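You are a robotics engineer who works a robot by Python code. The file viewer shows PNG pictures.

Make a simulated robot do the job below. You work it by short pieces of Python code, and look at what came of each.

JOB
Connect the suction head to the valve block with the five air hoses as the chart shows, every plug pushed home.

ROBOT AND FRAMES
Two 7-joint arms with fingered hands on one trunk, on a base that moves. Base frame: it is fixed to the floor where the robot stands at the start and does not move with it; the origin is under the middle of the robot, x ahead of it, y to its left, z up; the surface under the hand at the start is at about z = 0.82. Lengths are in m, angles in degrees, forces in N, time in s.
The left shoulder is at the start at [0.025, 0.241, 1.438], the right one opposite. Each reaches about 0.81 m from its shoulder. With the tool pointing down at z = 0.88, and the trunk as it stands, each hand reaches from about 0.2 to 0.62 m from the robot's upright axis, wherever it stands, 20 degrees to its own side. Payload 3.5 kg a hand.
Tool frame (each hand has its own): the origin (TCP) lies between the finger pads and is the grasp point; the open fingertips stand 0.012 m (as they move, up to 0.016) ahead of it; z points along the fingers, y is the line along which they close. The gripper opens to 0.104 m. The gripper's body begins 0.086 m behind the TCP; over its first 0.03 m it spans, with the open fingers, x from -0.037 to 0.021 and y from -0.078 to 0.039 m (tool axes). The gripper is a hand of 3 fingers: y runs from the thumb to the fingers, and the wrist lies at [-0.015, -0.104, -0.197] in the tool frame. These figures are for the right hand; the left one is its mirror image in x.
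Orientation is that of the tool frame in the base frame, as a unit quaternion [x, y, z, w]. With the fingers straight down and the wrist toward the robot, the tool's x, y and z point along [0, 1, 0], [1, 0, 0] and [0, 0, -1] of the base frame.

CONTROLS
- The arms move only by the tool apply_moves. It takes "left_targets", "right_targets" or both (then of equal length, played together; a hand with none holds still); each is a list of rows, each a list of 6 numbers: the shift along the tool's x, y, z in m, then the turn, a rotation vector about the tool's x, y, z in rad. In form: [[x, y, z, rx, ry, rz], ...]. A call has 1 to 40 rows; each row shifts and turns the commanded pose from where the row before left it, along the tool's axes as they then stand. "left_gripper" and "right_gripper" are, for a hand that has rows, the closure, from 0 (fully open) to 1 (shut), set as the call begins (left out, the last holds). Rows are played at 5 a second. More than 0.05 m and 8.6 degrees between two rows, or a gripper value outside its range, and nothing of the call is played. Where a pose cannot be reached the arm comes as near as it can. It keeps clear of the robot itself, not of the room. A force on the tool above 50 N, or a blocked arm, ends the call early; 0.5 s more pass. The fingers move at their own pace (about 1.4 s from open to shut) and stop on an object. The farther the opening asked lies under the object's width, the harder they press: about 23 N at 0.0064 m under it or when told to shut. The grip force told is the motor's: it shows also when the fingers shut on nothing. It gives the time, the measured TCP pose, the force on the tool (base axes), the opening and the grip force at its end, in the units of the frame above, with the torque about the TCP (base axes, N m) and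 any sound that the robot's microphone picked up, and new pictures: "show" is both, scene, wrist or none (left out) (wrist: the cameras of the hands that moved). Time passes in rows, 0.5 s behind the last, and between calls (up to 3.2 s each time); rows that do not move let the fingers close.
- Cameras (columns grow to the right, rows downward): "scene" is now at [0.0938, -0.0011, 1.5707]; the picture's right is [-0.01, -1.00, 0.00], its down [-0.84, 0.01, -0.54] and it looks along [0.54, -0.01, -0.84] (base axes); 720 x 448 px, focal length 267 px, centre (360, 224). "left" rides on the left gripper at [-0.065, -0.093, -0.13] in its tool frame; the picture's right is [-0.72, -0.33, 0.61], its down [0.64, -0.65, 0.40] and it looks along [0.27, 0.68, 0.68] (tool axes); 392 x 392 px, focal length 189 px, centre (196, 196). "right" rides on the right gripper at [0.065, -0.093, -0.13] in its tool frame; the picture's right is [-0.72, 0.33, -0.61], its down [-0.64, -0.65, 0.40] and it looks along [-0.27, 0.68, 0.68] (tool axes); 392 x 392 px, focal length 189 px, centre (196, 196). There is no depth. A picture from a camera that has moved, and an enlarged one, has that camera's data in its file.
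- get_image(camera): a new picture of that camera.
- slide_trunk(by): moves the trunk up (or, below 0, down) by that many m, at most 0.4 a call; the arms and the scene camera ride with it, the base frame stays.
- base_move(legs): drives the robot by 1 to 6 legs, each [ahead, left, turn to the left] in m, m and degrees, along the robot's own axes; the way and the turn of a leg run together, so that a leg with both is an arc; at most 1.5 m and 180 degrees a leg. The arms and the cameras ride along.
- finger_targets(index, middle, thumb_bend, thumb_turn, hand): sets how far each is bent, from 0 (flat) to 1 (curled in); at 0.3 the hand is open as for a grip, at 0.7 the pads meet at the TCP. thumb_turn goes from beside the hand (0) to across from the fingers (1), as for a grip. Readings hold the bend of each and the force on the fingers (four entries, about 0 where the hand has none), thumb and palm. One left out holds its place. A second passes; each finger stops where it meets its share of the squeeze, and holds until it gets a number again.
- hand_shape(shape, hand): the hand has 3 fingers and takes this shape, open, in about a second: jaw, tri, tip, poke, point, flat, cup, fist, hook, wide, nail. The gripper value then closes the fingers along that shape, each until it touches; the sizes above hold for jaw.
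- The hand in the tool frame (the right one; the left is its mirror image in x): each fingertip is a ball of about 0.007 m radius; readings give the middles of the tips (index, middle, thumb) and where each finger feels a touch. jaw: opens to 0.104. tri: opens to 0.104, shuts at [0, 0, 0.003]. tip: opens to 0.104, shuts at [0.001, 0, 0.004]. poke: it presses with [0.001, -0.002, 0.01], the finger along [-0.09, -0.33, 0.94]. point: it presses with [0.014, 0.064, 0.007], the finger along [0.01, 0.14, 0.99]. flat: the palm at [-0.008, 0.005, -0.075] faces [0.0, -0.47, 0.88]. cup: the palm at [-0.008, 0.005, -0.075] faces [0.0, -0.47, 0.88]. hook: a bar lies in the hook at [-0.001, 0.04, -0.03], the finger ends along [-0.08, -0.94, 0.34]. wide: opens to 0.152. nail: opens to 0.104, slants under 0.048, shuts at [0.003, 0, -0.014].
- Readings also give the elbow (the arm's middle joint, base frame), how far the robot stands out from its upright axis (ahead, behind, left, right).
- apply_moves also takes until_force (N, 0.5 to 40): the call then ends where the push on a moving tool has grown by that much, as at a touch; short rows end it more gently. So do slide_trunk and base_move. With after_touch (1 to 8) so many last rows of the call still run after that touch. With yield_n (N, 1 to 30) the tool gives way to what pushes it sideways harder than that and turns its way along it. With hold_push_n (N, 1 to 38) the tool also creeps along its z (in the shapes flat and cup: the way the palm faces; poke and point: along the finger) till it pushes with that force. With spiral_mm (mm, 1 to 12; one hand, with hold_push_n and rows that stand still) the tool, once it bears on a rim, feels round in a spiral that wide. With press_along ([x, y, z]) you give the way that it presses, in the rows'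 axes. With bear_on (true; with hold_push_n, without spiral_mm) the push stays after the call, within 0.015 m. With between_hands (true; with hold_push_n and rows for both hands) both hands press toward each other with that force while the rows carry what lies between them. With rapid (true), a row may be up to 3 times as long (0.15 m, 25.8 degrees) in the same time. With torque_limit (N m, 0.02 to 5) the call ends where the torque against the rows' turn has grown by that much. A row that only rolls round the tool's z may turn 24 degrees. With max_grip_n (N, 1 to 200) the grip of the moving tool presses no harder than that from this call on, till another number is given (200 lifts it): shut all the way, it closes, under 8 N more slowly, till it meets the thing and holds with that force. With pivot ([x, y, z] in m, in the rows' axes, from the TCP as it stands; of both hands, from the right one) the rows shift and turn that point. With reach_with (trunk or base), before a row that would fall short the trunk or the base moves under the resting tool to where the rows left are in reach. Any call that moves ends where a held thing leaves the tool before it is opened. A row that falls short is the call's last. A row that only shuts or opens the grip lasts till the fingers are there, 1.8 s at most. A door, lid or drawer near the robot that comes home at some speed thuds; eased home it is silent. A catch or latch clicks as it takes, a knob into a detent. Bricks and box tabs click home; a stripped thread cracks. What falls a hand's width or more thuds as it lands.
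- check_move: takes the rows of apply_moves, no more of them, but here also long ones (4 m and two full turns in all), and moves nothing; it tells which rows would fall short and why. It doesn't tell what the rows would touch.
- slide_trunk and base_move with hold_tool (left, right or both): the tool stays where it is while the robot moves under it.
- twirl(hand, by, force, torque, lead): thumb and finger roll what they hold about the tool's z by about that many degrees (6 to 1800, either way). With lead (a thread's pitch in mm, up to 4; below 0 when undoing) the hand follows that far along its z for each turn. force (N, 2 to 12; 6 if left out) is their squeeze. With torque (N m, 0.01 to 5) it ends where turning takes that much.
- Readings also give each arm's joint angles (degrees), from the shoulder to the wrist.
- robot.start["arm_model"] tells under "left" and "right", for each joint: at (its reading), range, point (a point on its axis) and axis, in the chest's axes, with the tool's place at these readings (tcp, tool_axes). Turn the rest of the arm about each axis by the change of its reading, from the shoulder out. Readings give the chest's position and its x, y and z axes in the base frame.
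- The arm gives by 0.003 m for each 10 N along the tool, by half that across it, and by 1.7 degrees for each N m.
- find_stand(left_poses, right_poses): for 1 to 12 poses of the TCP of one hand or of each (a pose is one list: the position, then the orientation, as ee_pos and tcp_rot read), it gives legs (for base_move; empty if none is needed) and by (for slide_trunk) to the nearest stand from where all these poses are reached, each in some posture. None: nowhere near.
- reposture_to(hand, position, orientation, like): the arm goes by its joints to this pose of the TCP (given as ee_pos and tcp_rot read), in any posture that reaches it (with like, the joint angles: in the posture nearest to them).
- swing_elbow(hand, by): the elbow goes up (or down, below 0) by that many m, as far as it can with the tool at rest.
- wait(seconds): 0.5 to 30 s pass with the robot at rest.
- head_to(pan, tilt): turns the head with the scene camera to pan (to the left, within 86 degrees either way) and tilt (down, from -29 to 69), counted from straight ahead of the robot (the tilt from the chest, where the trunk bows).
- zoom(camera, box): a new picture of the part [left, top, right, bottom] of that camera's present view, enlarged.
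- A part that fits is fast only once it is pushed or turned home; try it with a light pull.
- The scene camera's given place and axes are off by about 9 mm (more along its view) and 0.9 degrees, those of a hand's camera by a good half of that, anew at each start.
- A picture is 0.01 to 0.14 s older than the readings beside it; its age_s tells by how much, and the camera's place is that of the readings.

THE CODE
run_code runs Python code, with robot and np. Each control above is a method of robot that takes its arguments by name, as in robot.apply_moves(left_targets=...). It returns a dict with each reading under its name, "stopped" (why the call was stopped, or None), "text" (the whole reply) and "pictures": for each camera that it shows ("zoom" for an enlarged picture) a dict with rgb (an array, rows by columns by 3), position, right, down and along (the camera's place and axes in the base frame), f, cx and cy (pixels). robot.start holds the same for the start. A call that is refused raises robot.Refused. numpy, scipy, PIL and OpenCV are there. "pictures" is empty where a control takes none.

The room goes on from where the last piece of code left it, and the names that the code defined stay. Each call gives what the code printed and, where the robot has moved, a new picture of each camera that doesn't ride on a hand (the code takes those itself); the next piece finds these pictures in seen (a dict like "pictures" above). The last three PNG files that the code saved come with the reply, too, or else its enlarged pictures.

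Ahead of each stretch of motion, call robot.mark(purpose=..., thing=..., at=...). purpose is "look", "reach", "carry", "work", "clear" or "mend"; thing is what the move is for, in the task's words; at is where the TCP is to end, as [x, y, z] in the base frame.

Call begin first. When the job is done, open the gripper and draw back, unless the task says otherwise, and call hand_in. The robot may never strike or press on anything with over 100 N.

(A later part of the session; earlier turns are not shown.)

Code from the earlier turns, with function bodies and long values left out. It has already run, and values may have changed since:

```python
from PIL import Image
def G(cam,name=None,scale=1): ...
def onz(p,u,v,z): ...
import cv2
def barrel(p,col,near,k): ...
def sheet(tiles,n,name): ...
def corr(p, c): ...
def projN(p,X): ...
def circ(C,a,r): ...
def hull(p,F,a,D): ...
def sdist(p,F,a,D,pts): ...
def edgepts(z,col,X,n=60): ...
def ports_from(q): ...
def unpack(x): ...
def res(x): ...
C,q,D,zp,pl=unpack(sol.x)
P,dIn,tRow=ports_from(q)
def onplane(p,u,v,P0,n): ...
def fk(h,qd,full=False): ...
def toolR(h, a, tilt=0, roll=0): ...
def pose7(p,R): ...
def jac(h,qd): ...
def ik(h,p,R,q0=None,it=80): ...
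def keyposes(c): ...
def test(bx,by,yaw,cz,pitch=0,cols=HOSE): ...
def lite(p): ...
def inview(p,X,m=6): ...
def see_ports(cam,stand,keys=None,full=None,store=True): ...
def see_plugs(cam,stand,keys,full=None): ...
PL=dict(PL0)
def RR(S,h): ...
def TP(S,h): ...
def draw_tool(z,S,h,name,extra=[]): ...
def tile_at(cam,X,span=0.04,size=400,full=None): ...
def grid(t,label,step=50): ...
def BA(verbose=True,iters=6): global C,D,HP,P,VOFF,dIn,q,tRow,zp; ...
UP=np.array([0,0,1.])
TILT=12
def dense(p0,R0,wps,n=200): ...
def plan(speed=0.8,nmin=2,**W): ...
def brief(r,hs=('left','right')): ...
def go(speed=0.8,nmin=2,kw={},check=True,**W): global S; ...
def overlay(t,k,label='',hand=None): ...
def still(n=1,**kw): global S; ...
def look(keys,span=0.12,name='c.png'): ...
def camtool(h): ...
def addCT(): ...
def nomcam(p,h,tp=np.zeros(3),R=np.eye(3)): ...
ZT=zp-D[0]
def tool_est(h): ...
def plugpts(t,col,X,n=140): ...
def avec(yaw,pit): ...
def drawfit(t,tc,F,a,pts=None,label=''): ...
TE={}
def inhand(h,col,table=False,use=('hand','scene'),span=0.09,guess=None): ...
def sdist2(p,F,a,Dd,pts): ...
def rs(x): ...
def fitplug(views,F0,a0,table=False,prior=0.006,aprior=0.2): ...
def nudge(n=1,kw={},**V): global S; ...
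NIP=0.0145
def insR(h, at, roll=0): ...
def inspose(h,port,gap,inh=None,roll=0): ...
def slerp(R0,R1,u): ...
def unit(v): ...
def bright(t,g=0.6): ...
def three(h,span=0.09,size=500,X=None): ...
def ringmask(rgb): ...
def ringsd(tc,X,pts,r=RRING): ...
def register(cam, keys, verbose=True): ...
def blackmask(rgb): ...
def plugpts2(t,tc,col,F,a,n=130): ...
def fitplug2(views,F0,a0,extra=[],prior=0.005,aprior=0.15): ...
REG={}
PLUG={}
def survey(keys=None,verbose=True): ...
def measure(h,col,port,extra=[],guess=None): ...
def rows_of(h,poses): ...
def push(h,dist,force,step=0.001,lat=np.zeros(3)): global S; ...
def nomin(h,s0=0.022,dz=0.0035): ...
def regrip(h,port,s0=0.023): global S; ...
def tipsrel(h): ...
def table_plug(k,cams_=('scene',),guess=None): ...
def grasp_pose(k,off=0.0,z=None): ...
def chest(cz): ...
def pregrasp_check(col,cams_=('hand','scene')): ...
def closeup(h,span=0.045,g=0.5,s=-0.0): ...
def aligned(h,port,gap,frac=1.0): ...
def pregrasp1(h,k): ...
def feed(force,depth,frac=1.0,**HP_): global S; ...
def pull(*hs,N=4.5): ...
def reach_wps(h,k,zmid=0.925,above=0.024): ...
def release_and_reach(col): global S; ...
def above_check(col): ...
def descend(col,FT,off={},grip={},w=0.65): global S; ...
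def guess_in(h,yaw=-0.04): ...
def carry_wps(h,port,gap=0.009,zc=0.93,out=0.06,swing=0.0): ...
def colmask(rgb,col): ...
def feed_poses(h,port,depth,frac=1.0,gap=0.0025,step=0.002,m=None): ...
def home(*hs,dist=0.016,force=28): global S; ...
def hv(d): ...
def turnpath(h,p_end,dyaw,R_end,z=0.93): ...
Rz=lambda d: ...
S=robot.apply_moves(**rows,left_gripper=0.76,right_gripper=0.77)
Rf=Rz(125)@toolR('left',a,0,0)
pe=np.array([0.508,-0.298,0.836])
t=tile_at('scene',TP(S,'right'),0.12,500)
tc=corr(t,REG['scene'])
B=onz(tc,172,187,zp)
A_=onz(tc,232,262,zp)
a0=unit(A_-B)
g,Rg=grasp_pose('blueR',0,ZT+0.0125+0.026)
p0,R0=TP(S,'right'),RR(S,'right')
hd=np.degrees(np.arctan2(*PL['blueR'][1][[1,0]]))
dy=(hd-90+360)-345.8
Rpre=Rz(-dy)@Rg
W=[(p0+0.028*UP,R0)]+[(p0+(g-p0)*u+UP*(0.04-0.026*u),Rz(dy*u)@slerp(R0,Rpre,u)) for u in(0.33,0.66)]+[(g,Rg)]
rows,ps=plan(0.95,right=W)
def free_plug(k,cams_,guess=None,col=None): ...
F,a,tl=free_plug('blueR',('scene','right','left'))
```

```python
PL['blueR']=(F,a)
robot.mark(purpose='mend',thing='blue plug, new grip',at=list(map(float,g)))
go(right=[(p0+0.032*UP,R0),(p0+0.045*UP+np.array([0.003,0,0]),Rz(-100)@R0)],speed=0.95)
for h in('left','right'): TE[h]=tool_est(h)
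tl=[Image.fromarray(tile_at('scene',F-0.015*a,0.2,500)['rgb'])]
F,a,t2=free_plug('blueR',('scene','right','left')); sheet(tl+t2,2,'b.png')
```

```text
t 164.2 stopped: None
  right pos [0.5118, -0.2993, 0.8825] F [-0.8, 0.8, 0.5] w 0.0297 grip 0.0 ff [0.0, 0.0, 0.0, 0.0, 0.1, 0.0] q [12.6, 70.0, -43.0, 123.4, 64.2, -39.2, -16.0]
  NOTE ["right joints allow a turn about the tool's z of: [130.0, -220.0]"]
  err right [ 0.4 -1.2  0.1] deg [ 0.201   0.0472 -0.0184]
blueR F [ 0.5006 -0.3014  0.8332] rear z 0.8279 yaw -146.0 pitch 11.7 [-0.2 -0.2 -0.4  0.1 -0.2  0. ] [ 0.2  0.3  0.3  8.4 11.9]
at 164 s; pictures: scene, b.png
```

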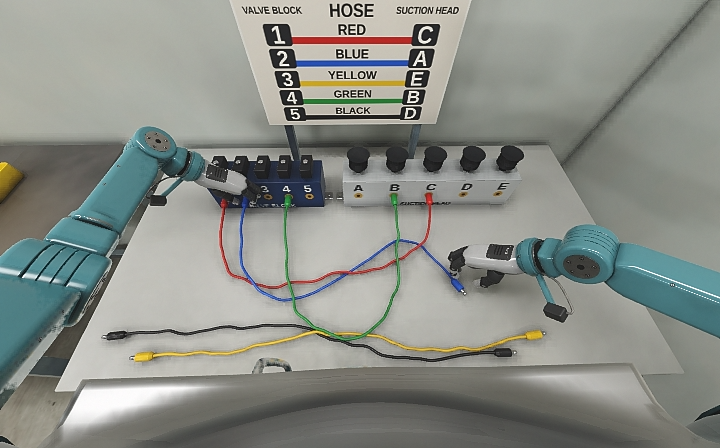

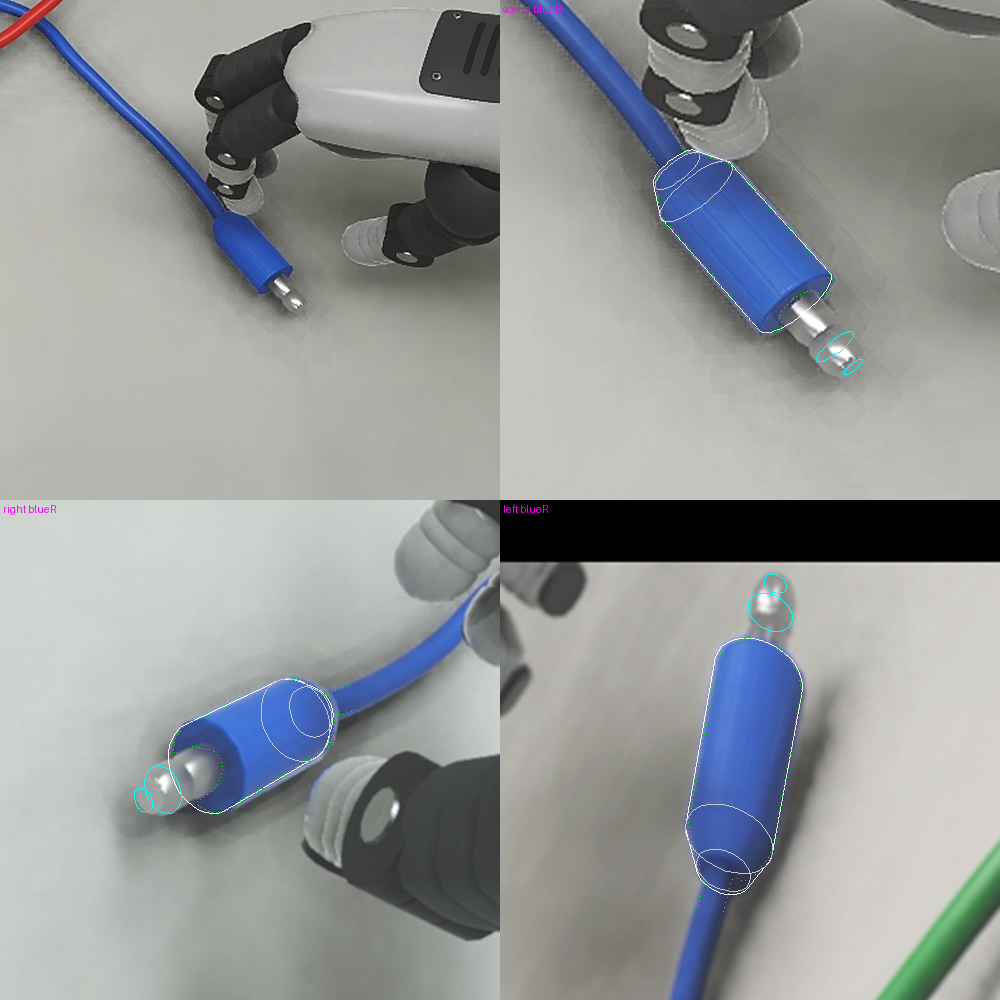

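```python
PL['blueR']=(F,a); Rg=toolR('right',a,TILT); nup=unit(UP-a*a[2]); g=F-0.0208*a+0.005*nup
tips=np.array([[0.006,0.02,0.0042],[-0.011,0.02,0.004],[0,-0.02,0.003]]); Tw=g+tips@Rg.T; g[2]+=(ZT+0.0075)-Tw[0,2]; Tw=g+tips@Rg.T
print(g,Tw[:,2],-(Tw-F)@a*1000,(Tw-F)@nup*1000)
p0,R0=TP(S,'right'),RR(S,'right')
go(right=[((p0+g)/2+0.022*UP,slerp(R0,Rg,0.6)),(g+0.025*UP,Rg)],speed=0.95)
for h in('left','right'): TE[h]=tool_est(h)
F2,a2,t2=free_plug('blueR',('scene','right','left')); sheet(t2,3,'b.png')
```

```text
[ 0.5183 -0.2894  0.8343] [0.828  0.835  0.8315] [25.7116  9.1247 20.0922] [0.0497 3.7798 2.4709]
t 169.2 stopped: None
  right pos [0.519, -0.2896, 0.859] F [-0.3, 0.5, 0.0] w 0.0297 grip 0.2 ff [0.0, 0.0, 0.0, 0.0, 0.0, 0.0] q [65.0, 29.4, -101.5, 103.6, 53.4, -115.6, 137.7]
  NOTE ["right joints allow a turn about the tool's z of: [40.0, -290.0]"]
  err right [ 0.7183 -0.1933 -0.2688] deg [-0.1213 -0.1261 -0.2727]
blueR F [ 0.5004 -0.3018  0.8326] rear z 0.8279 yaw -145.2 pitch 10.5 [-0.1  0.1  0.2 -0.2  0.1  0.1] [ 0.2  0.4  0.3 13.7 15.2]
at 169 s; pictures: scene, b.png
```

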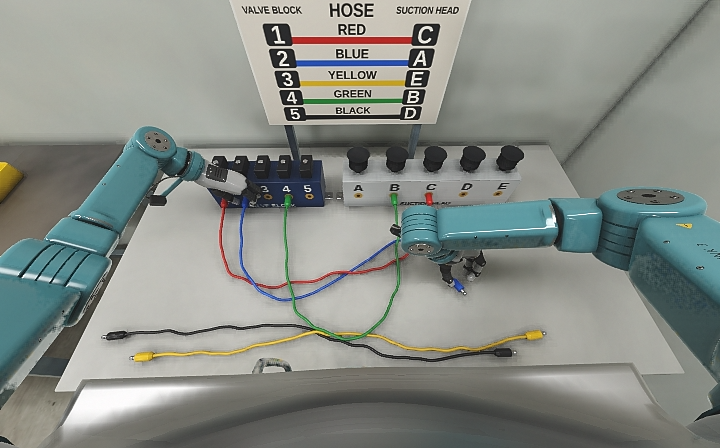

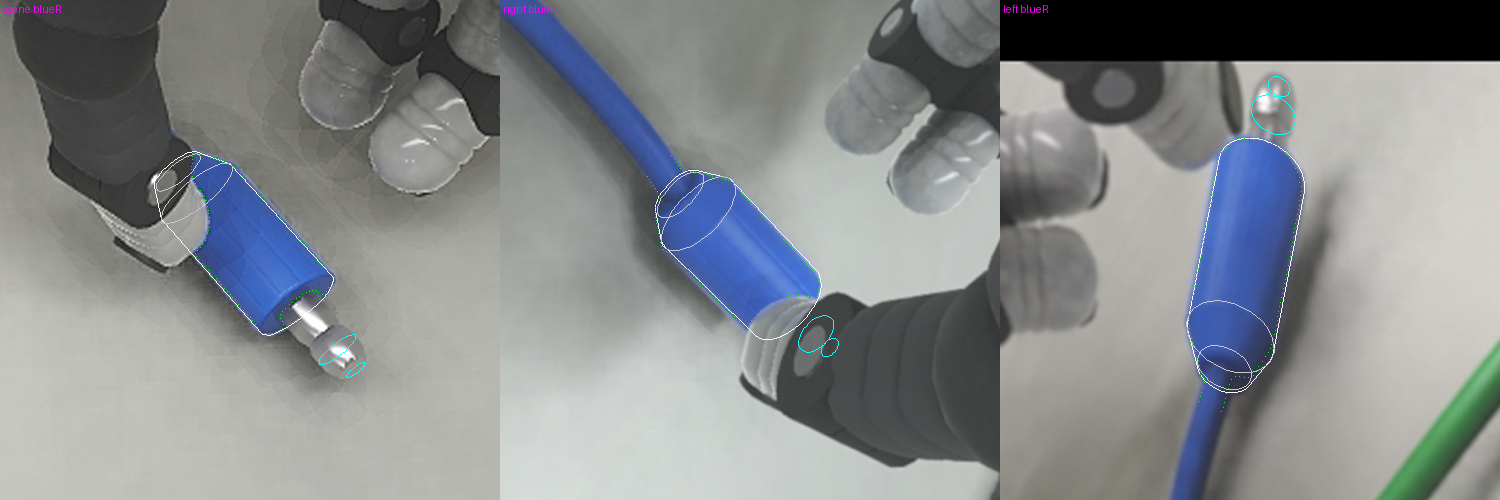

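```python
tp,R=TE['right']; g2=g+(F2-0.02*a2-(F-0.02*a))*[1,1,0]+(TP(S,'right')-tp)-0.0003*UP
go(right=[(g2+0.012*UP,Rg),(g2,Rg)],speed=0.2)
for h in('left','right'): TE[h]=tool_est(h)
F2,a2,t2=free_plug('blueR',('scene','right','left')); sheet(t2,3,'b.png')
tp,R=TE['right']; rel=tp+np.array(S['right_fingertips'])@R.T-F2; print('s',-rel@a2*1000,'across',rel@R[:,1]*1000,'up',rel@nup*1000)
```

```text
t 170.7 stopped: None
  right pos [0.5183, -0.2881, 0.8332] F [-0.4, -0.2, 0.8] w 0.0296 grip 0.0 ff [0.9, 0.0, 0.0, 0.0, 0.1, 0.1] q [69.6, 26.4, -111.9, 99.8, 57.4, -107.0, 140.9]
  NOTE ["right joints allow a turn about the tool's z of: [40.0, -110.0]"]
  err right [-1.2139  2.612  -0.9471] deg [-0.1625  0.0278  0.3446]
blueR F [ 0.5001 -0.3018  0.8329] rear z 0.8277 yaw -146.7 pitch 11.5 [-0.1  0.2  0.2  0.2 -0.2  0.3] [ 0.2  0.   0.3 17.5 21.8]
s [25.7182  8.9867 19.8612] across [ 22.1655  21.3655 -23.5345] up [0.3123 4.3133 2.2859]
at 171 s; pictures: scene, b.png
```

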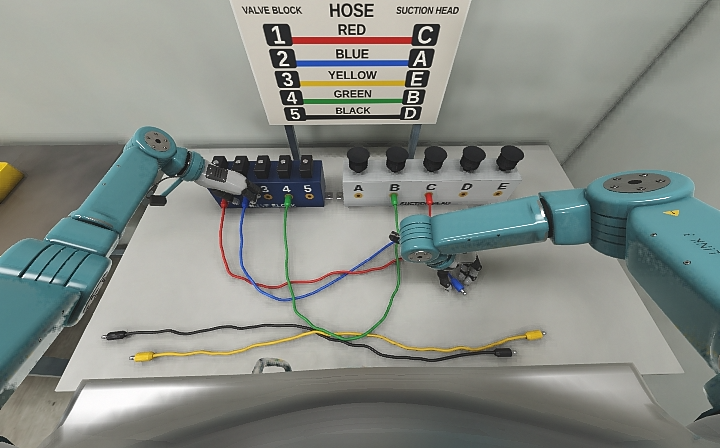

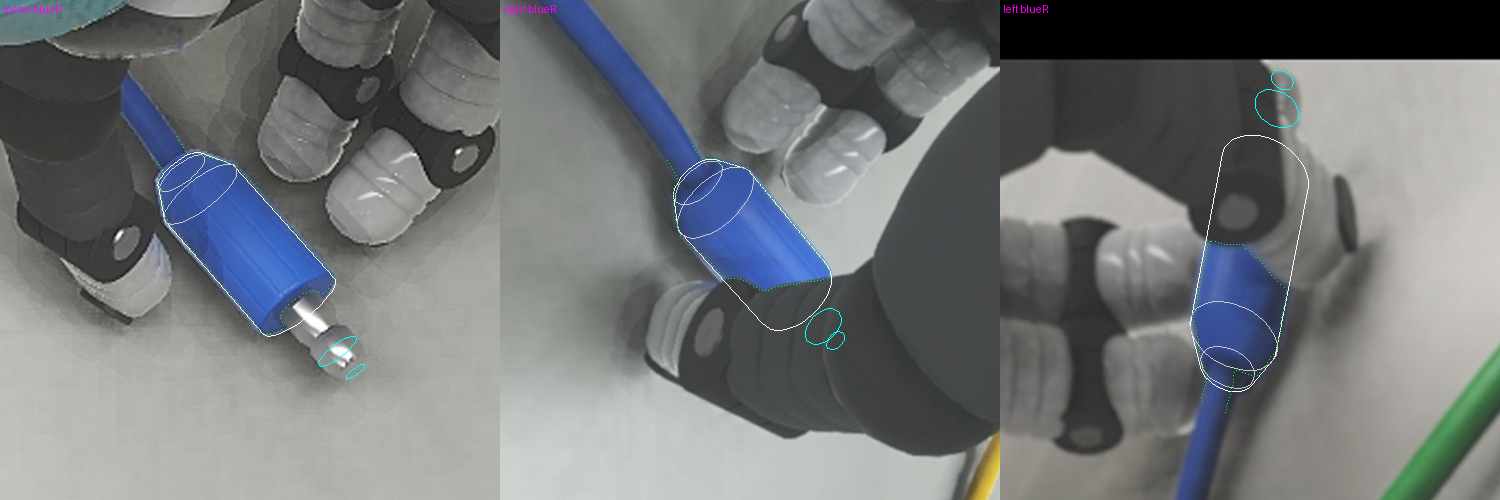

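```python
still(1,right_gripper=1.0,max_grip_n=16); print(S['right_fingertips'])
p0,R0=TP(S,'right'),RR(S,'right'); p1,R1=inspose('right','A',0.010,guess_in('right',0.0))
W=[(p0+0.03*UP,R0),(np.array([0.565,-0.29,0.90]),toolR('right',hv(-85),TILT)),(np.array([0.605,-0.18,0.925]),toolR('right',hv(-25),TILT)),(p1-0.045*dIn+0.03*UP+0.01*tRow,R1),(p1-0.018*dIn+0.003*UP,R1),(p1,R1)]
robot.mark(purpose='carry',thing='blue plug to suction head port A',at=list(map(float,p1)))
go(right=W,speed=0.8); print(S['right_fingertips'])
survey(keys=['3','5','A','D','E'])
sheet(measure('right','blue','A',guess=guess_in('right',0.0)),3,'c.png'); tipsrel('right')
```

```text
t 172.0 stopped: None
  right pos [0.5186, -0.2884, 0.833] F [0.4, -0.2, 1.2] w 0.0135 grip 16.0 ff [8.3, 5.4, 0.0, 0.1, 12.9, 0.0] q [69.6, 26.4, -111.8, 99.8, 57.3, -107.0, 140.8]
  NOTE ["right joints allow a turn about the tool's z of: [40.0, -110.0]"]
[[0.0058, 0.0127, 0.0031], [-0.0112, 0.0108, 0.0044], [-0.0002, -0.0143, 0.0026]]
t 178.2 stopped: None
  right pos [0.6722, -0.0459, 0.8783] F [0.4, -0.6, -0.2] w 0.0111 grip 16.0 ff [7.0, 4.9, 0.0, 0.0, 12.2, 0.0] q [98.3, 3.5, -148.0, 70.3, 20.4, 16.5, 63.5]
  NOTE ["right joints allow a turn about the tool's z of: [180.0, -50.0]"]
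  err right [-0.3072 -2.7133  2.2303] deg [ 0.0904  0.2716 -0.0969]
[[0.0053, 0.0119, 0.003], [-0.0112, 0.0108, 0.0044], [-0.0008, -0.0128, 0.0029]]
reg scene ['3', '5', 'D', 'E'] [ 0.0222 -0.0408 -0.0191  0.1427  0.0868 -0.1534] 0.13
reg left ['5', 'A'] [ 0.0098  0.8387 -0.0271 -0.2645 -0.0822  0.1261] 0.06
reg right ['3', 'A'] [-0.2304  0.0882  0.0198 -0.0805 -0.5584 -0.2699] 0.02
right nipple to port mm: along -12.7 right 3.7 up -4.2 | axis deg right 1.1 up -7.2 | tips s [25.258   9.1804 19.0492] rad [12.3166 13.1498 13.5495] off [ 0.   0.2 -0.1 -0.   0.1 -0.1] sd [ 0.3  0.3  0.3  9.7 11.8]
  tips right [-11.9657 -11.1637  12.6203] up [2.8577 6.8635 4.917 ]
at 178 s; pictures: scene, c.png
```

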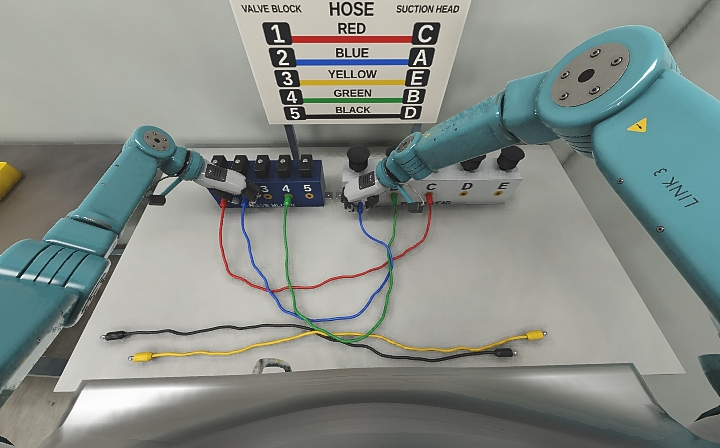

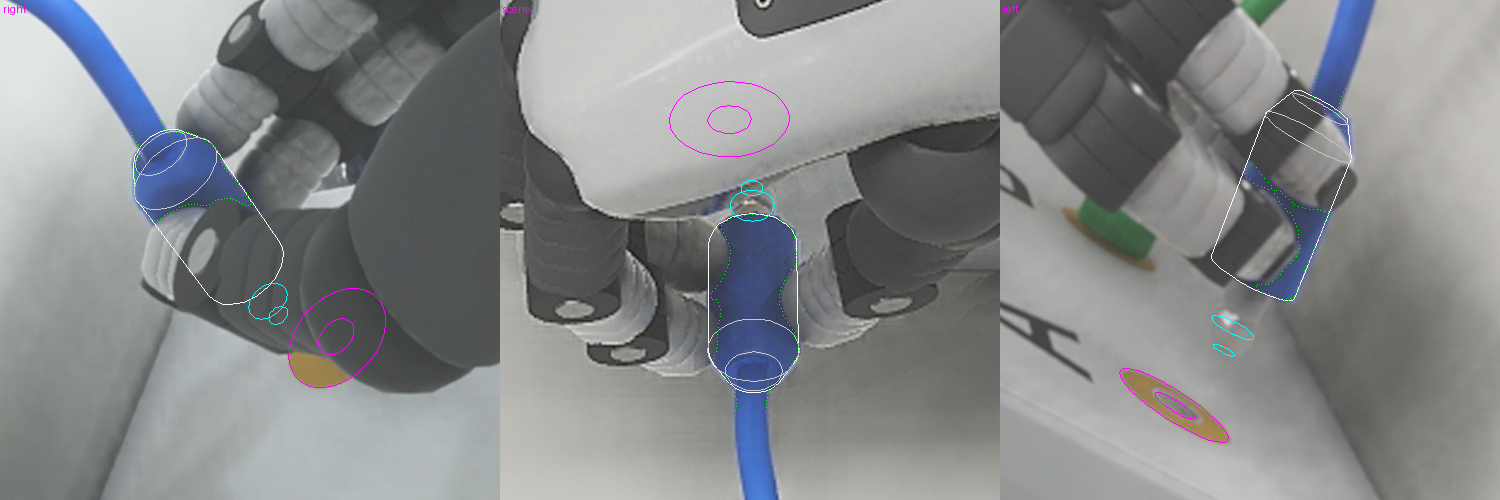

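```python
def lineup(gap=0.003,frac=0.9,**HP_):
    global S
    m=max(len(feed_poses(h,port,0.0,frac,gap)[0]) for h,port in HP_.items())-1-int(np.ceil(gap/0.002))
    rows={h+'_targets':rows_of(h,feed_poses(h,port,0.0,frac,gap,m=m)[0][:m]) for h,port in HP_.items()}
    ck=robot.check_move(**rows)['text']
    if 'every row is in reach' not in ck: print(ck); return
    S=robot.apply_moves(**rows); brief(S,list(HP_))
robot.mark(purpose='carry',thing='blue plug to suction head port A',at=list(map(float,aligned('right','A',0.003)[0])))
lineup(right='A')
survey(keys=['3','5','A','D','E'],verbose=False)
sheet(measure('right','blue','A'),3,'b.png'); tipsrel('right'); closeup('right',0.06,s=0.003)
```

```text
t 179.1 stopped: None
  right pos [0.6804, -0.0411, 0.8768] F [-0.3, -0.3, -0.6] w 0.011 grip 15.7 ff [6.9, 4.8, 0.0, 0.0, 12.1, 0.0] q [95.8, 6.4, -142.6, 72.8, 11.8, 8.4, 63.0]
  NOTE ["right joints allow a turn about the tool's z of: [180.0, -60.0]"]
right nipple to port mm: along -2.9 right -0.8 up 0.0 | axis deg right 0.0 up -0.6 | tips s [24.9259  8.8506 18.8609] rad [12.1966 12.7854 13.4048] off [-0.1  0.1 -0.1  0.1 -0.1 -0. ] sd [ 0.3  0.3  0.3 10.  17.5]
  tips right [-11.9757 -11.1023  12.639 ] up [2.3106 6.3404 4.4658]
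at 179 s; pictures: scene, b.png, c.png
```

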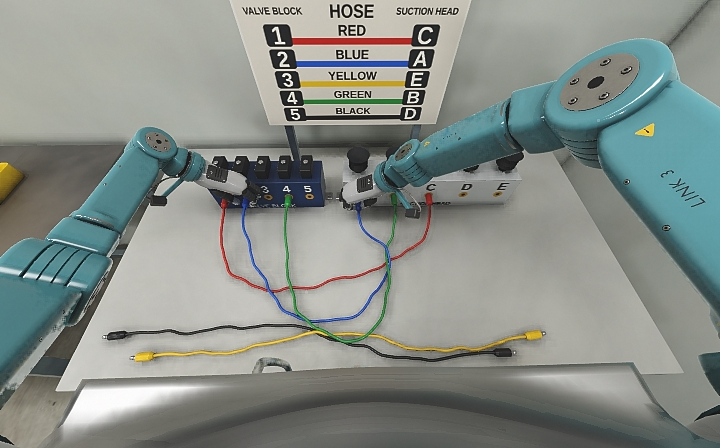

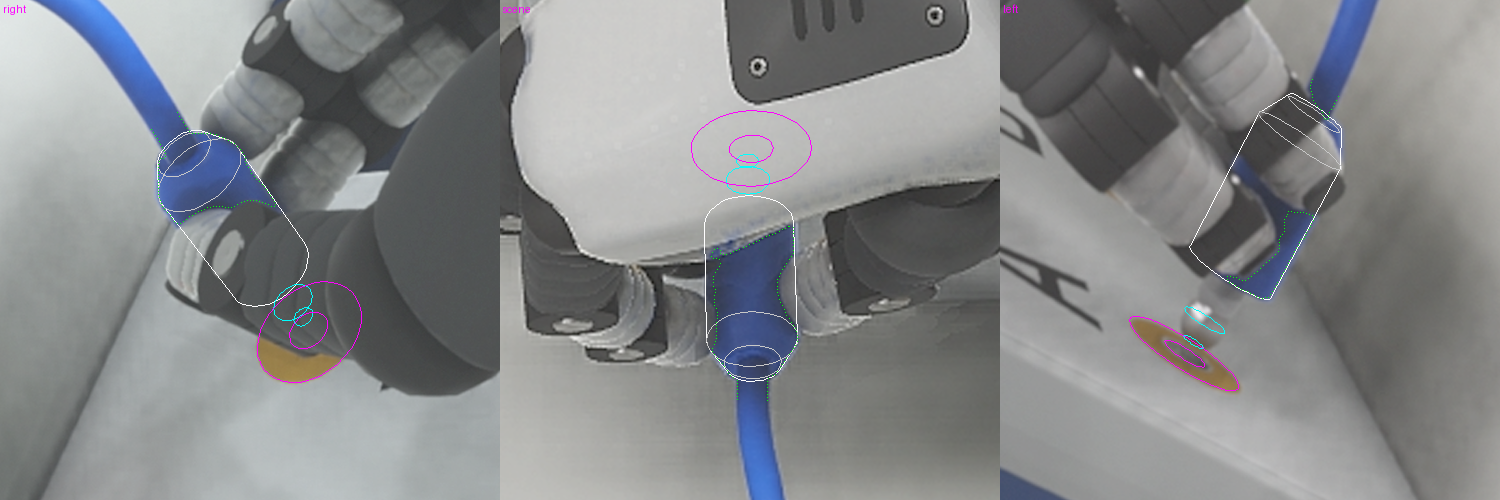

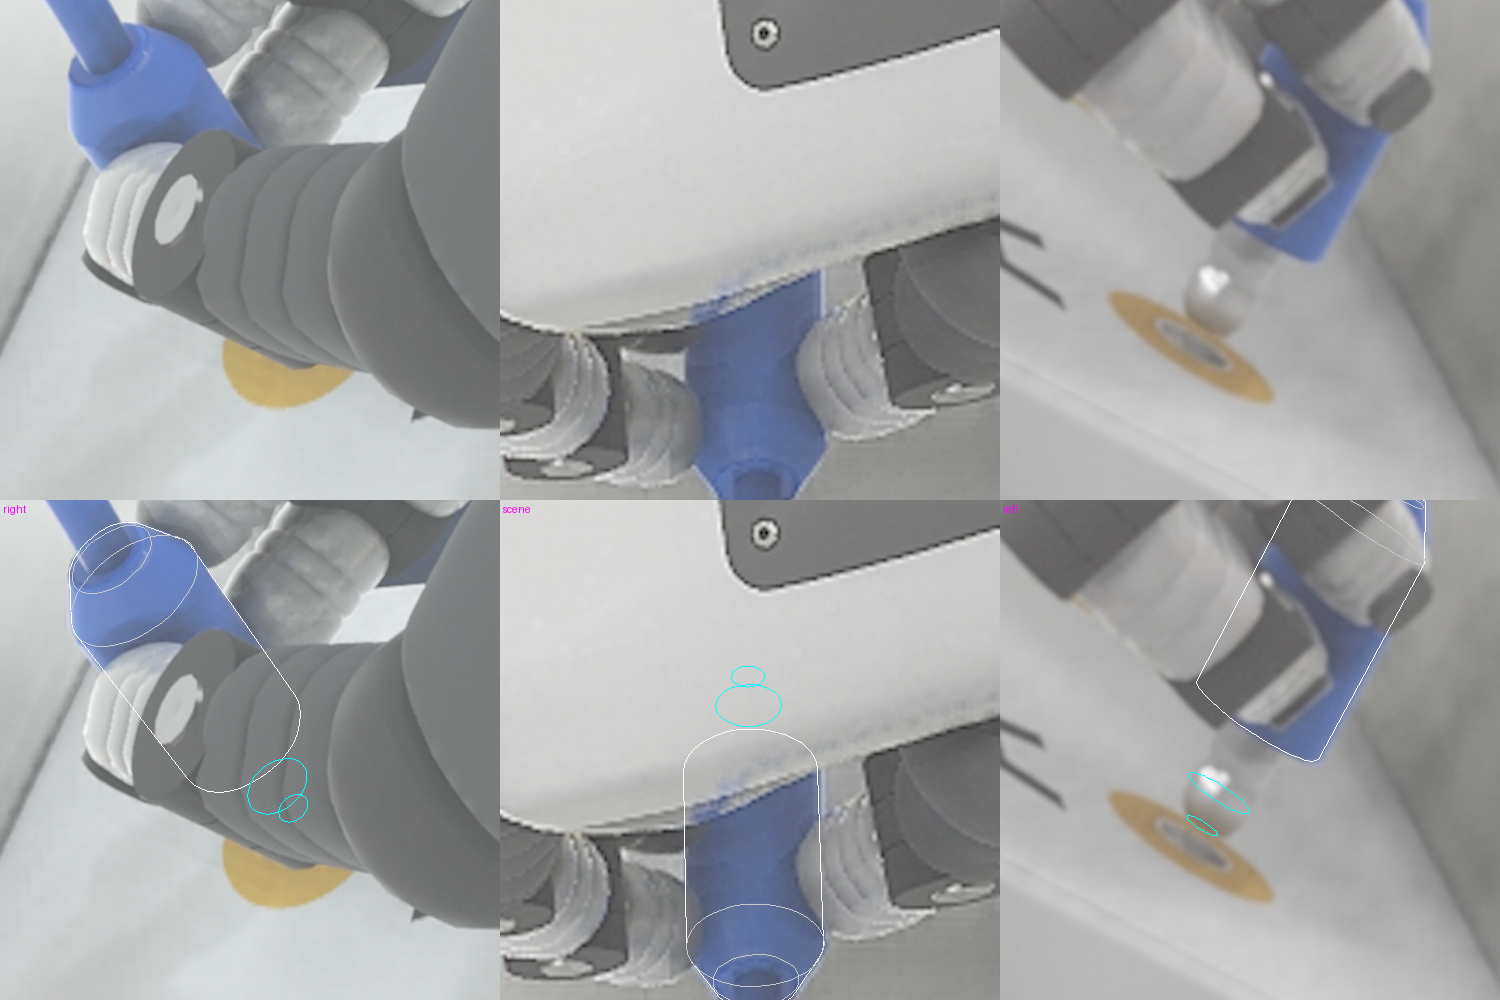

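```python
def enter(depth=0.008,force=5,up=0.0004,**HP_):
    global S
    rows={}; n=None
    for h,port in HP_.items():
        F,a=PLUG[h]; e=F+NIP*a-P[port]; lat=-(e-(e@dIn)*dIn)+up*UP; dist=depth-e@dIn; n=n or int(np.ceil(dist/0.002)); p0,R=TP(S,h),RR(S,h)
        rows[h+'_targets']=rows_of(h,[(p0+lat,R)]+[(p0+lat+dIn*dist*(i+1)/n,R) for i in range(n)])
    S=robot.apply_moves(**rows,until_force=force); brief(S,list(HP_))
robot.mark(purpose='work',thing='blue plug into suction head port A',at=list(map(float,TP(S,'right')+0.017*dIn)))
enter(right='A')
survey(keys=['3','5','A','D','E'],verbose=False)
sheet(measure('right','blue','A'),3,'b.png'); tipsrel('right')
```

```text
t 180.2 stopped: stopped in row 3 (right hand): the held thing left the tool; the commanded pose is now the measured one
  right pos [0.6824, -0.042, 0.8778] F [0.5, -0.6, -0.8] w 0.0003 grip 0.0 ff [0.1, 0.0, 0.0, 0.1, 0.0, 0.0] q [95.8, 6.5, -142.5, 72.6, 11.8, 8.7, 62.9]
  NOTE ["right joints allow a turn about the tool's z of: [180.0, -60.0]", 'stopped in row 3 (right hand): the held thing left the tool; the commanded pose is now the measured one']
right nipple to port mm: along -1.7 right 0.2 up 0.4 | axis deg right 0.1 up -0.5 | tips s [25.4931  8.9338 19.8578] rad [7.9339 7.6732 6.8536] off [0. 0. 0. 0. 0. 0.] sd [  5.   5.   5. 150. 150.]
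  tips right [-7.8617 -2.4908  5.961 ] up [1.0677 7.2573 3.3819]
at 180 s; pictures: scene, b.png
```

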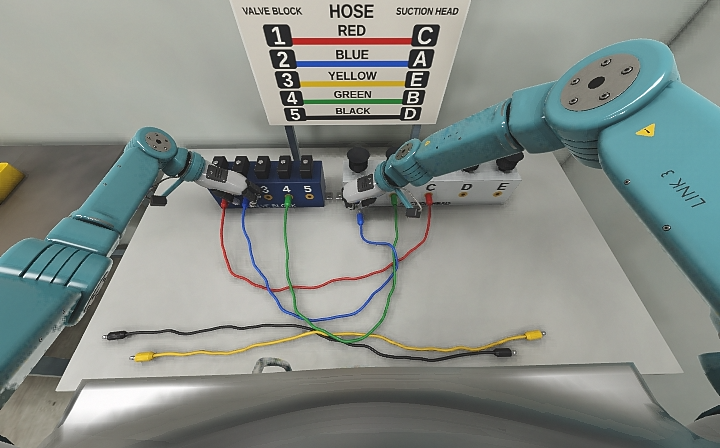

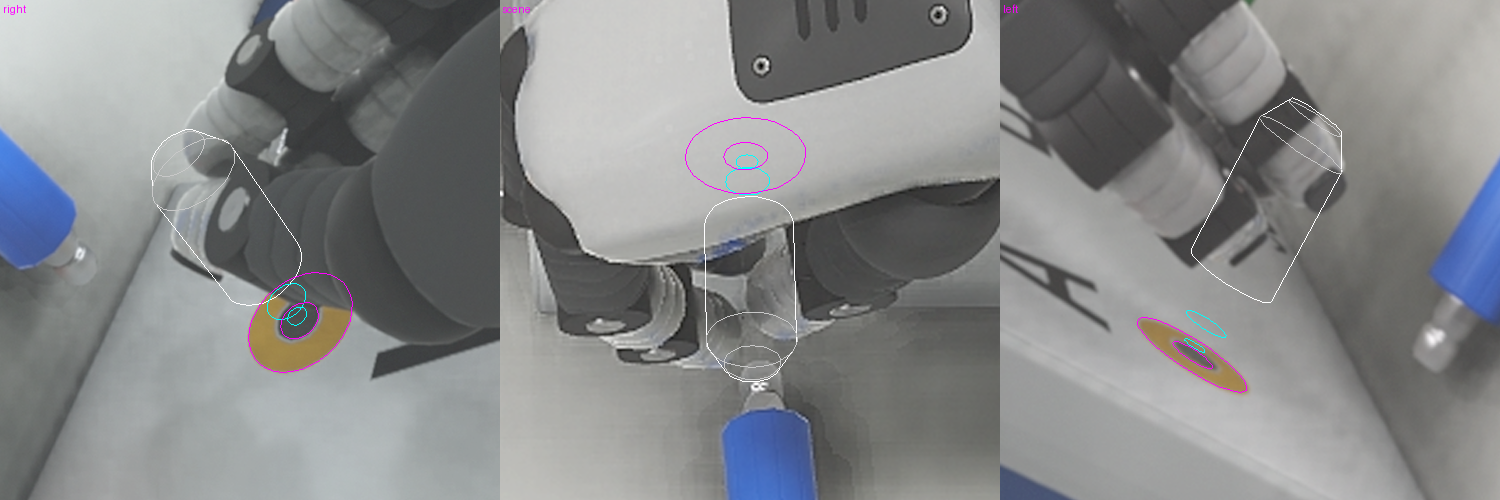

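```python
t=tile_at('scene',P['A']-0.04*dIn-0.04*UP,0.12,500); Image.fromarray(t['rgb']).save('a.png'); tc=corr(t,REG['scene'])
m=colmask(t['rgb'],'blue'); m=cv2.morphologyEx(m,cv2.MORPH_OPEN,cv2.getStructuringElement(cv2.MORPH_ELLIPSE,(35,35))); ys,xs=np.nonzero(m); Mc=onz(tc,xs.mean(),ys.mean(),zp)
F,a,t2=free_plug('blueR',('scene','right','left'),guess=(Mc+0.015*dIn,dIn)); sheet(t2,3,'b.png'); print((F-P['A'])@dIn,(F-P['A'])@tRow)
TILT=7; ROLL=-4
def grip_on(h,F,a,s0=0.0205,press=0.0005):
    R=toolR(h,a,TILT,ROLL); nup=unit(UP-a*a[2]); s=-1 if h=='left' else 1
    tips=np.array([[s*0.006,0.0135,0.004],[-s*0.011,0.0135,0.004],[0,-0.0135,0.0028]])
    g=F-s0*a+0.0035*nup; Tw=g+tips@R.T; g[2]+=max(0,ZT+0.008-press-Tw[:,2].min()); Tw=g+tips@R.T
    print(h,'planned tips s',-(Tw-F)@a*1000,'up',(Tw-F)@nup*1000,'TCP z %.4f'%g[2]); return g,R
g,Rg=grip_on('right',F,a)
rows,_=plan(0.4,right=[(g+0.025*UP,Rg),(g,Rg)]); print(robot.check_move(**rows)['text'][:200])
```

```text
blueR F [ 0.685  -0.0448  0.8299] rear z 0.8284 yaw 11.1 pitch 3.4 [ 0.1  0.2  0.   0.1 -0.1  0. ] [0.2 0.2 0.3 5.8 7.3]
-0.03416700325441461 0.0032787692276244843
right planned tips s [25.9678  9.0945 20.1588] up [-0.2482  1.8185 -0.2141] TCP z 0.8322
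every row is in reach
right fingertips at the last pose, as now bent (base frame): [[0.657, -0.041, 0.828], [0.675, -0.043, 0.831], [0.666, -0.054, 0.829]]
at 180 s; pictures: scene, a.png, b.png
```

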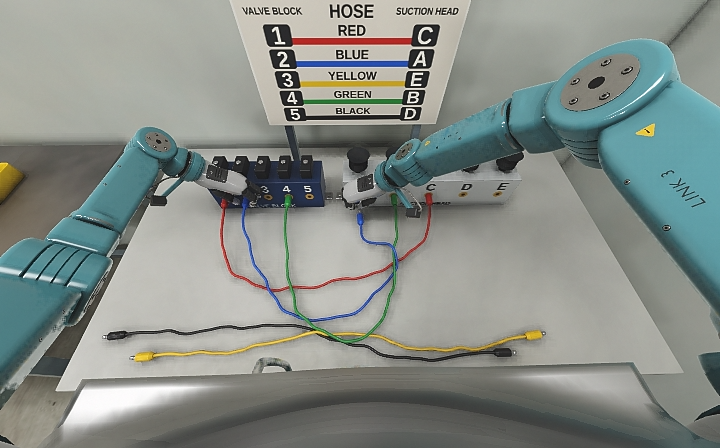

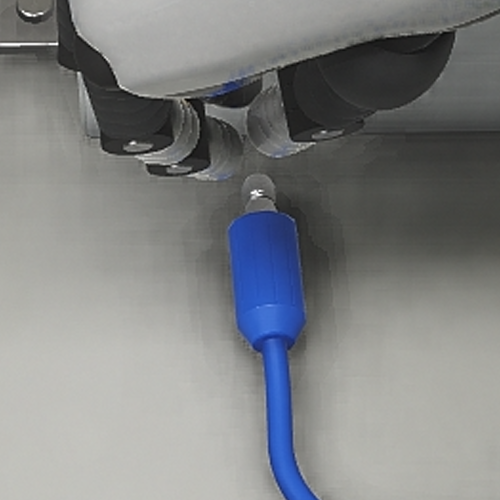

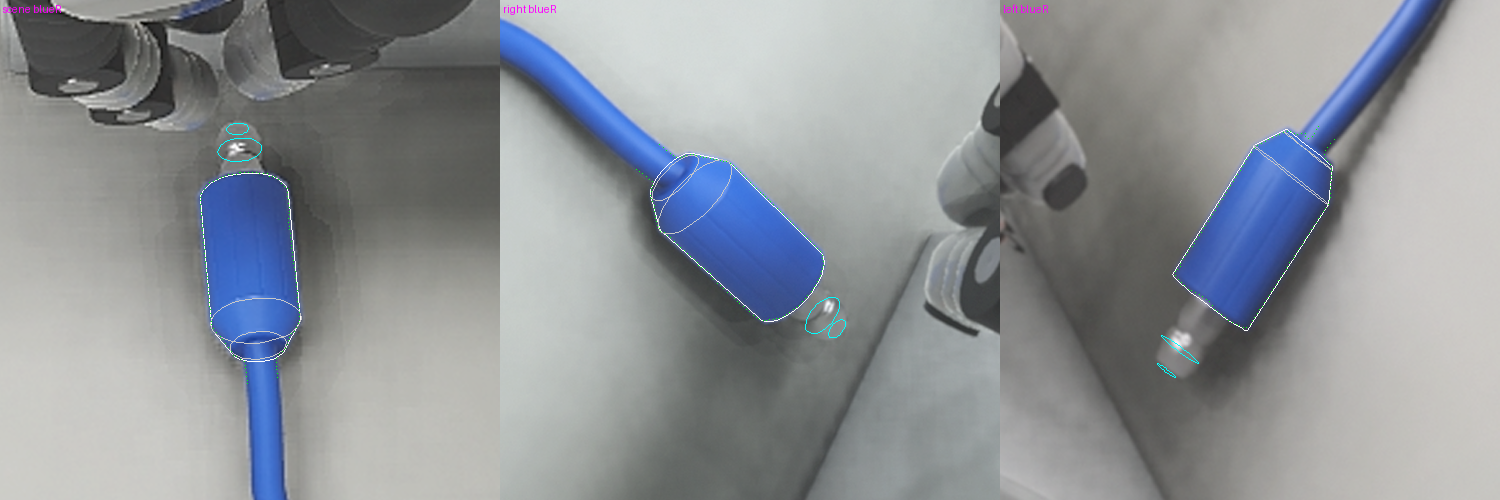

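```python
PL['blueR']=(F,a); tp,R=TE['right']; g=g+(TP(S,'right')-tp)
robot.mark(purpose='mend',thing='fallen blue plug',at=list(map(float,g)))
go(right=[(g+0.028*UP,Rg),(g+0.012*UP,Rg),(g,Rg)],speed=0.3,kw=dict(right_gripper=0.74),check=False)
def tipcheck(h,k,cams_):
    for hh in('left','right'): TE[hh]=tool_est(hh)
    F2,a2,t2=free_plug(k,cams_); tp,R=TE[h]; rel=tp+np.array(S[h+'_fingertips'])@R.T-F2; nup=unit(UP-a2*a2[2])
    print('  s',-rel@a2*1000,'across',rel@np.cross(R[:,1]*0+nup,a2)*1000,'up',rel@nup*1000); return t2
sheet(tipcheck('right','blueR',('scene','right','left')),3,'b.png')
```

```text
t 182.1 stopped: None
  right pos [0.665, -0.0496, 0.8347] F [-1.1, -0.7, 2.8] w 0.0269 grip 0.1 ff [0.0, 0.0, 0.0, 0.0, 2.6, 0.1] q [84.4, 8.8, -135.0, 60.0, -2.3, 22.6, 70.0]
  NOTE ["right joints allow a turn about the tool's z of: [180.0, -30.0]"]
  err right [-0.2343 -0.7389  2.0763] deg [ 0.077  -0.151  -0.0444]
blueR F [ 0.6847 -0.0447  0.8307] rear z 0.8296 yaw 11.5 pitch 2.4 [ 0.2 -0.2 -0.  -0.2  0.1  0.1] [ 0.4  0.3  0.4  9.3 14.7]
  s [24.8281  8.275  19.3533] across [ 20.8881  19.8366 -22.5974] up [ 1.7111  3.8227 -0.5094]
at 182 s; pictures: scene, b.png
```

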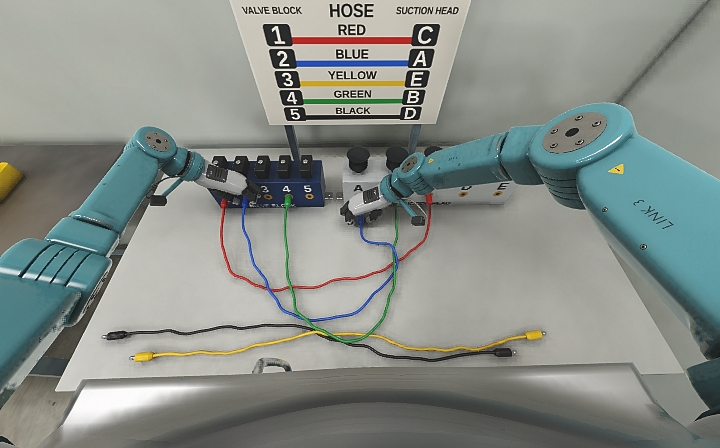

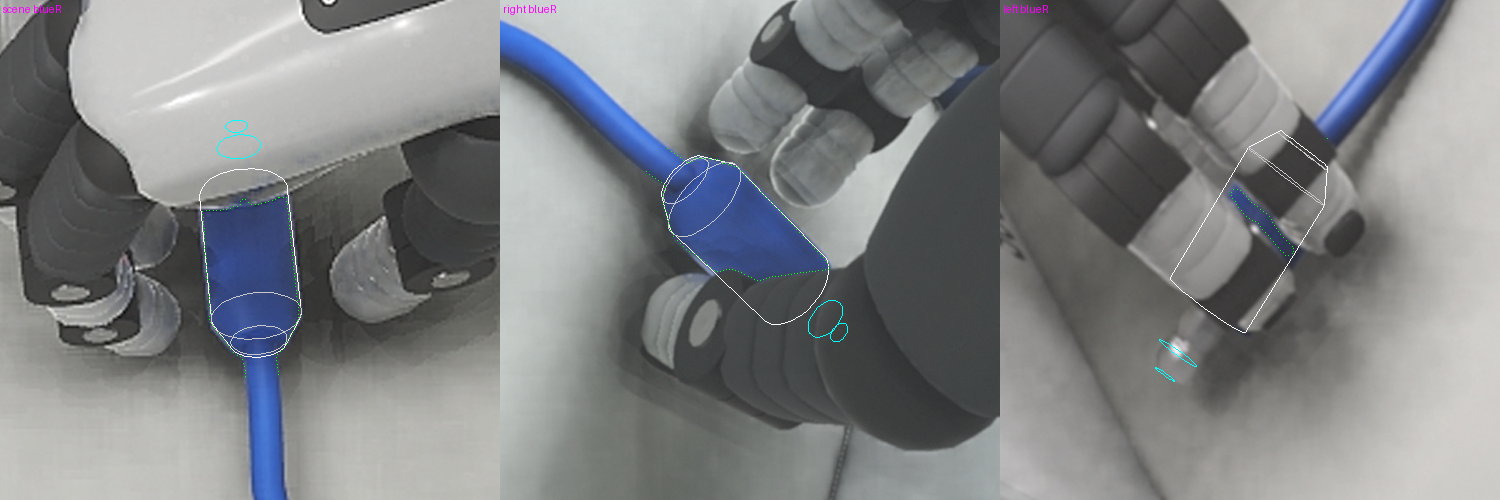

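```python
ROLL=-1.5
R=RR(S,'right'); nudge(right=np.r_[-0.0011*UP-0.0007*a+0.001*R[:,1],np.radians(2.5)*R[:,0]])
still(1,right_gripper=1.0,max_grip_n=14); print(S['right_fingertips'])
sheet(tipcheck('right','blueR',('scene','right','left')),3,'b.png')
```

```text
t 182.8 stopped: None
  right pos [0.6635, -0.0486, 0.8323] F [0.5, -0.6, 3.1] w 0.0269 grip 0.2 ff [0.0, 0.1, 0.0, 0.0, 3.4, 0.0] q [86.0, 7.0, -137.8, 60.7, -2.2, 20.9, 72.8]
  NOTE ["right joints allow a turn about the tool's z of: [180.0, -30.0]"]
t 183.6 stopped: None
  right pos [0.6644, -0.0492, 0.833] F [0.7, -1.4, 3.9] w 0.0118 grip 1.4 ff [0.7, 0.6, 0.0, 0.0, 5.5, 0.1] q [86.1, 7.0, -138.0, 60.8, -2.2, 20.8, 73.0]
  NOTE ["right joints allow a turn about the tool's z of: [180.0, -30.0]"]
[[0.0065, 0.0123, 0.0044], [-0.0111, 0.0116, 0.0045], [-0.0001, -0.0171, 0.0033]]
blueR F [ 0.6847 -0.0473  0.8306] rear z 0.8293 yaw 9.6 pitch 2.9 [ 0.   0.1  0.1  0.1 -0.  -0. ] [ 0.4  0.3  0.4  9.6 24.2]
  s [26.6142  9.1468 19.6118] across [ 14.4089  14.005  -14.8975] up [-1.1836  1.0498 -0.0725]
at 184 s; pictures: scene, b.png
```

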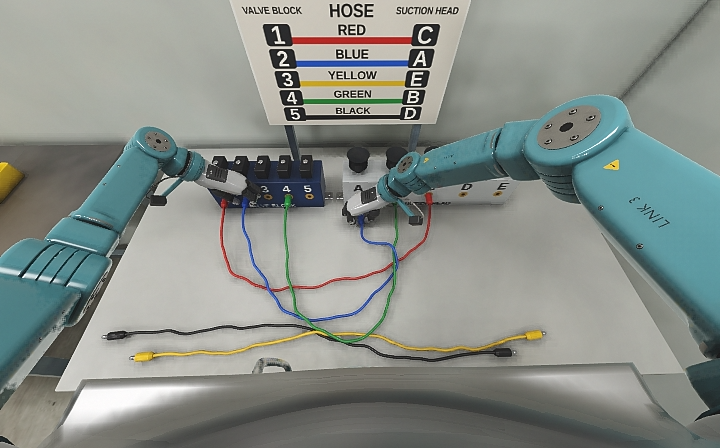

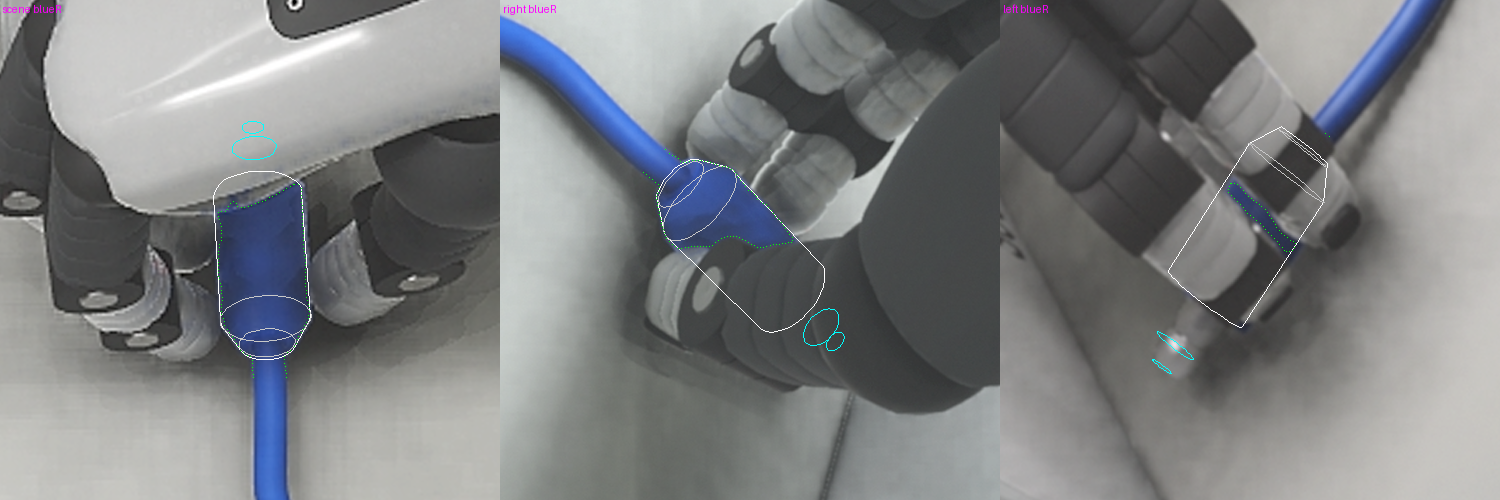

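```python
nudge(3,right=0.0012*UP)
def guess_in(h,yaw=-0.02,dz=0.0038):
    s=1 if h=='left' else -1; at=unit([s*np.cos(np.radians(TILT)),yaw,np.sin(np.radians(TILT))]); return at*0.0205+np.array([0,0,dz]),at
if S['right_grasp_force']>8:
    p1,R1=inspose('right','A',0.009,guess_in('right')); p0=TP(S,'right')
    robot.mark(purpose='carry',thing='blue plug to suction head port A',at=list(map(float,p1)))
    go(right=[(p0+0.025*UP,RR(S,'right')),(p1,R1)],speed=0.35)
    survey(keys=['3','5','A','D','E'],verbose=False)
    sheet(measure('right','blue','A',guess=guess_in('right')),3,'b.png'); tipsrel('right')
```

```text
t 184.7 stopped: None
  right pos [0.6624, -0.0486, 0.8329] F [0.1, -0.4, 1.9] w 0.0107 grip 9.5 ff [9.5, 4.3, 0.0, 0.0, 11.9, 0.0] q [84.5, 8.2, -134.5, 60.5, -10.0, 21.2, 77.8]
  NOTE ["right joints allow a turn about the tool's z of: [180.0, -30.0]"]
t 186.2 stopped: None
  right pos [0.6762, -0.0432, 0.8754] F [0.2, 0.1, 0.3] w 0.0107 grip 9.6 ff [6.3, 3.6, 0.0, 0.1, 9.7, 0.1] q [88.0, 8.0, -129.8, 59.5, -26.1, 28.0, 97.5]
  NOTE ["right joints allow a turn about the tool's z of: [30.0, -30.0]"]
  err right [ 1.8201 -0.2617  1.9164] deg [-0.4377  0.0639 -0.0449]
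right nipple to port mm: along -7.6 right 1.2 up -0.7 | axis deg right 1.0 up -1.1 | tips s [26.2653 10.4259 19.1463] rad [12.3317 12.1188 14.9121] off [-0.2  0.2 -0.2 -0.  -0.1 -0.1] sd [ 0.3  0.3  0.3  9.4 17.6]
  tips right [-12.3225 -11.9222  14.7142] up [0.4249 2.1605 2.4124]
at 187 s; pictures: scene, b.png
```

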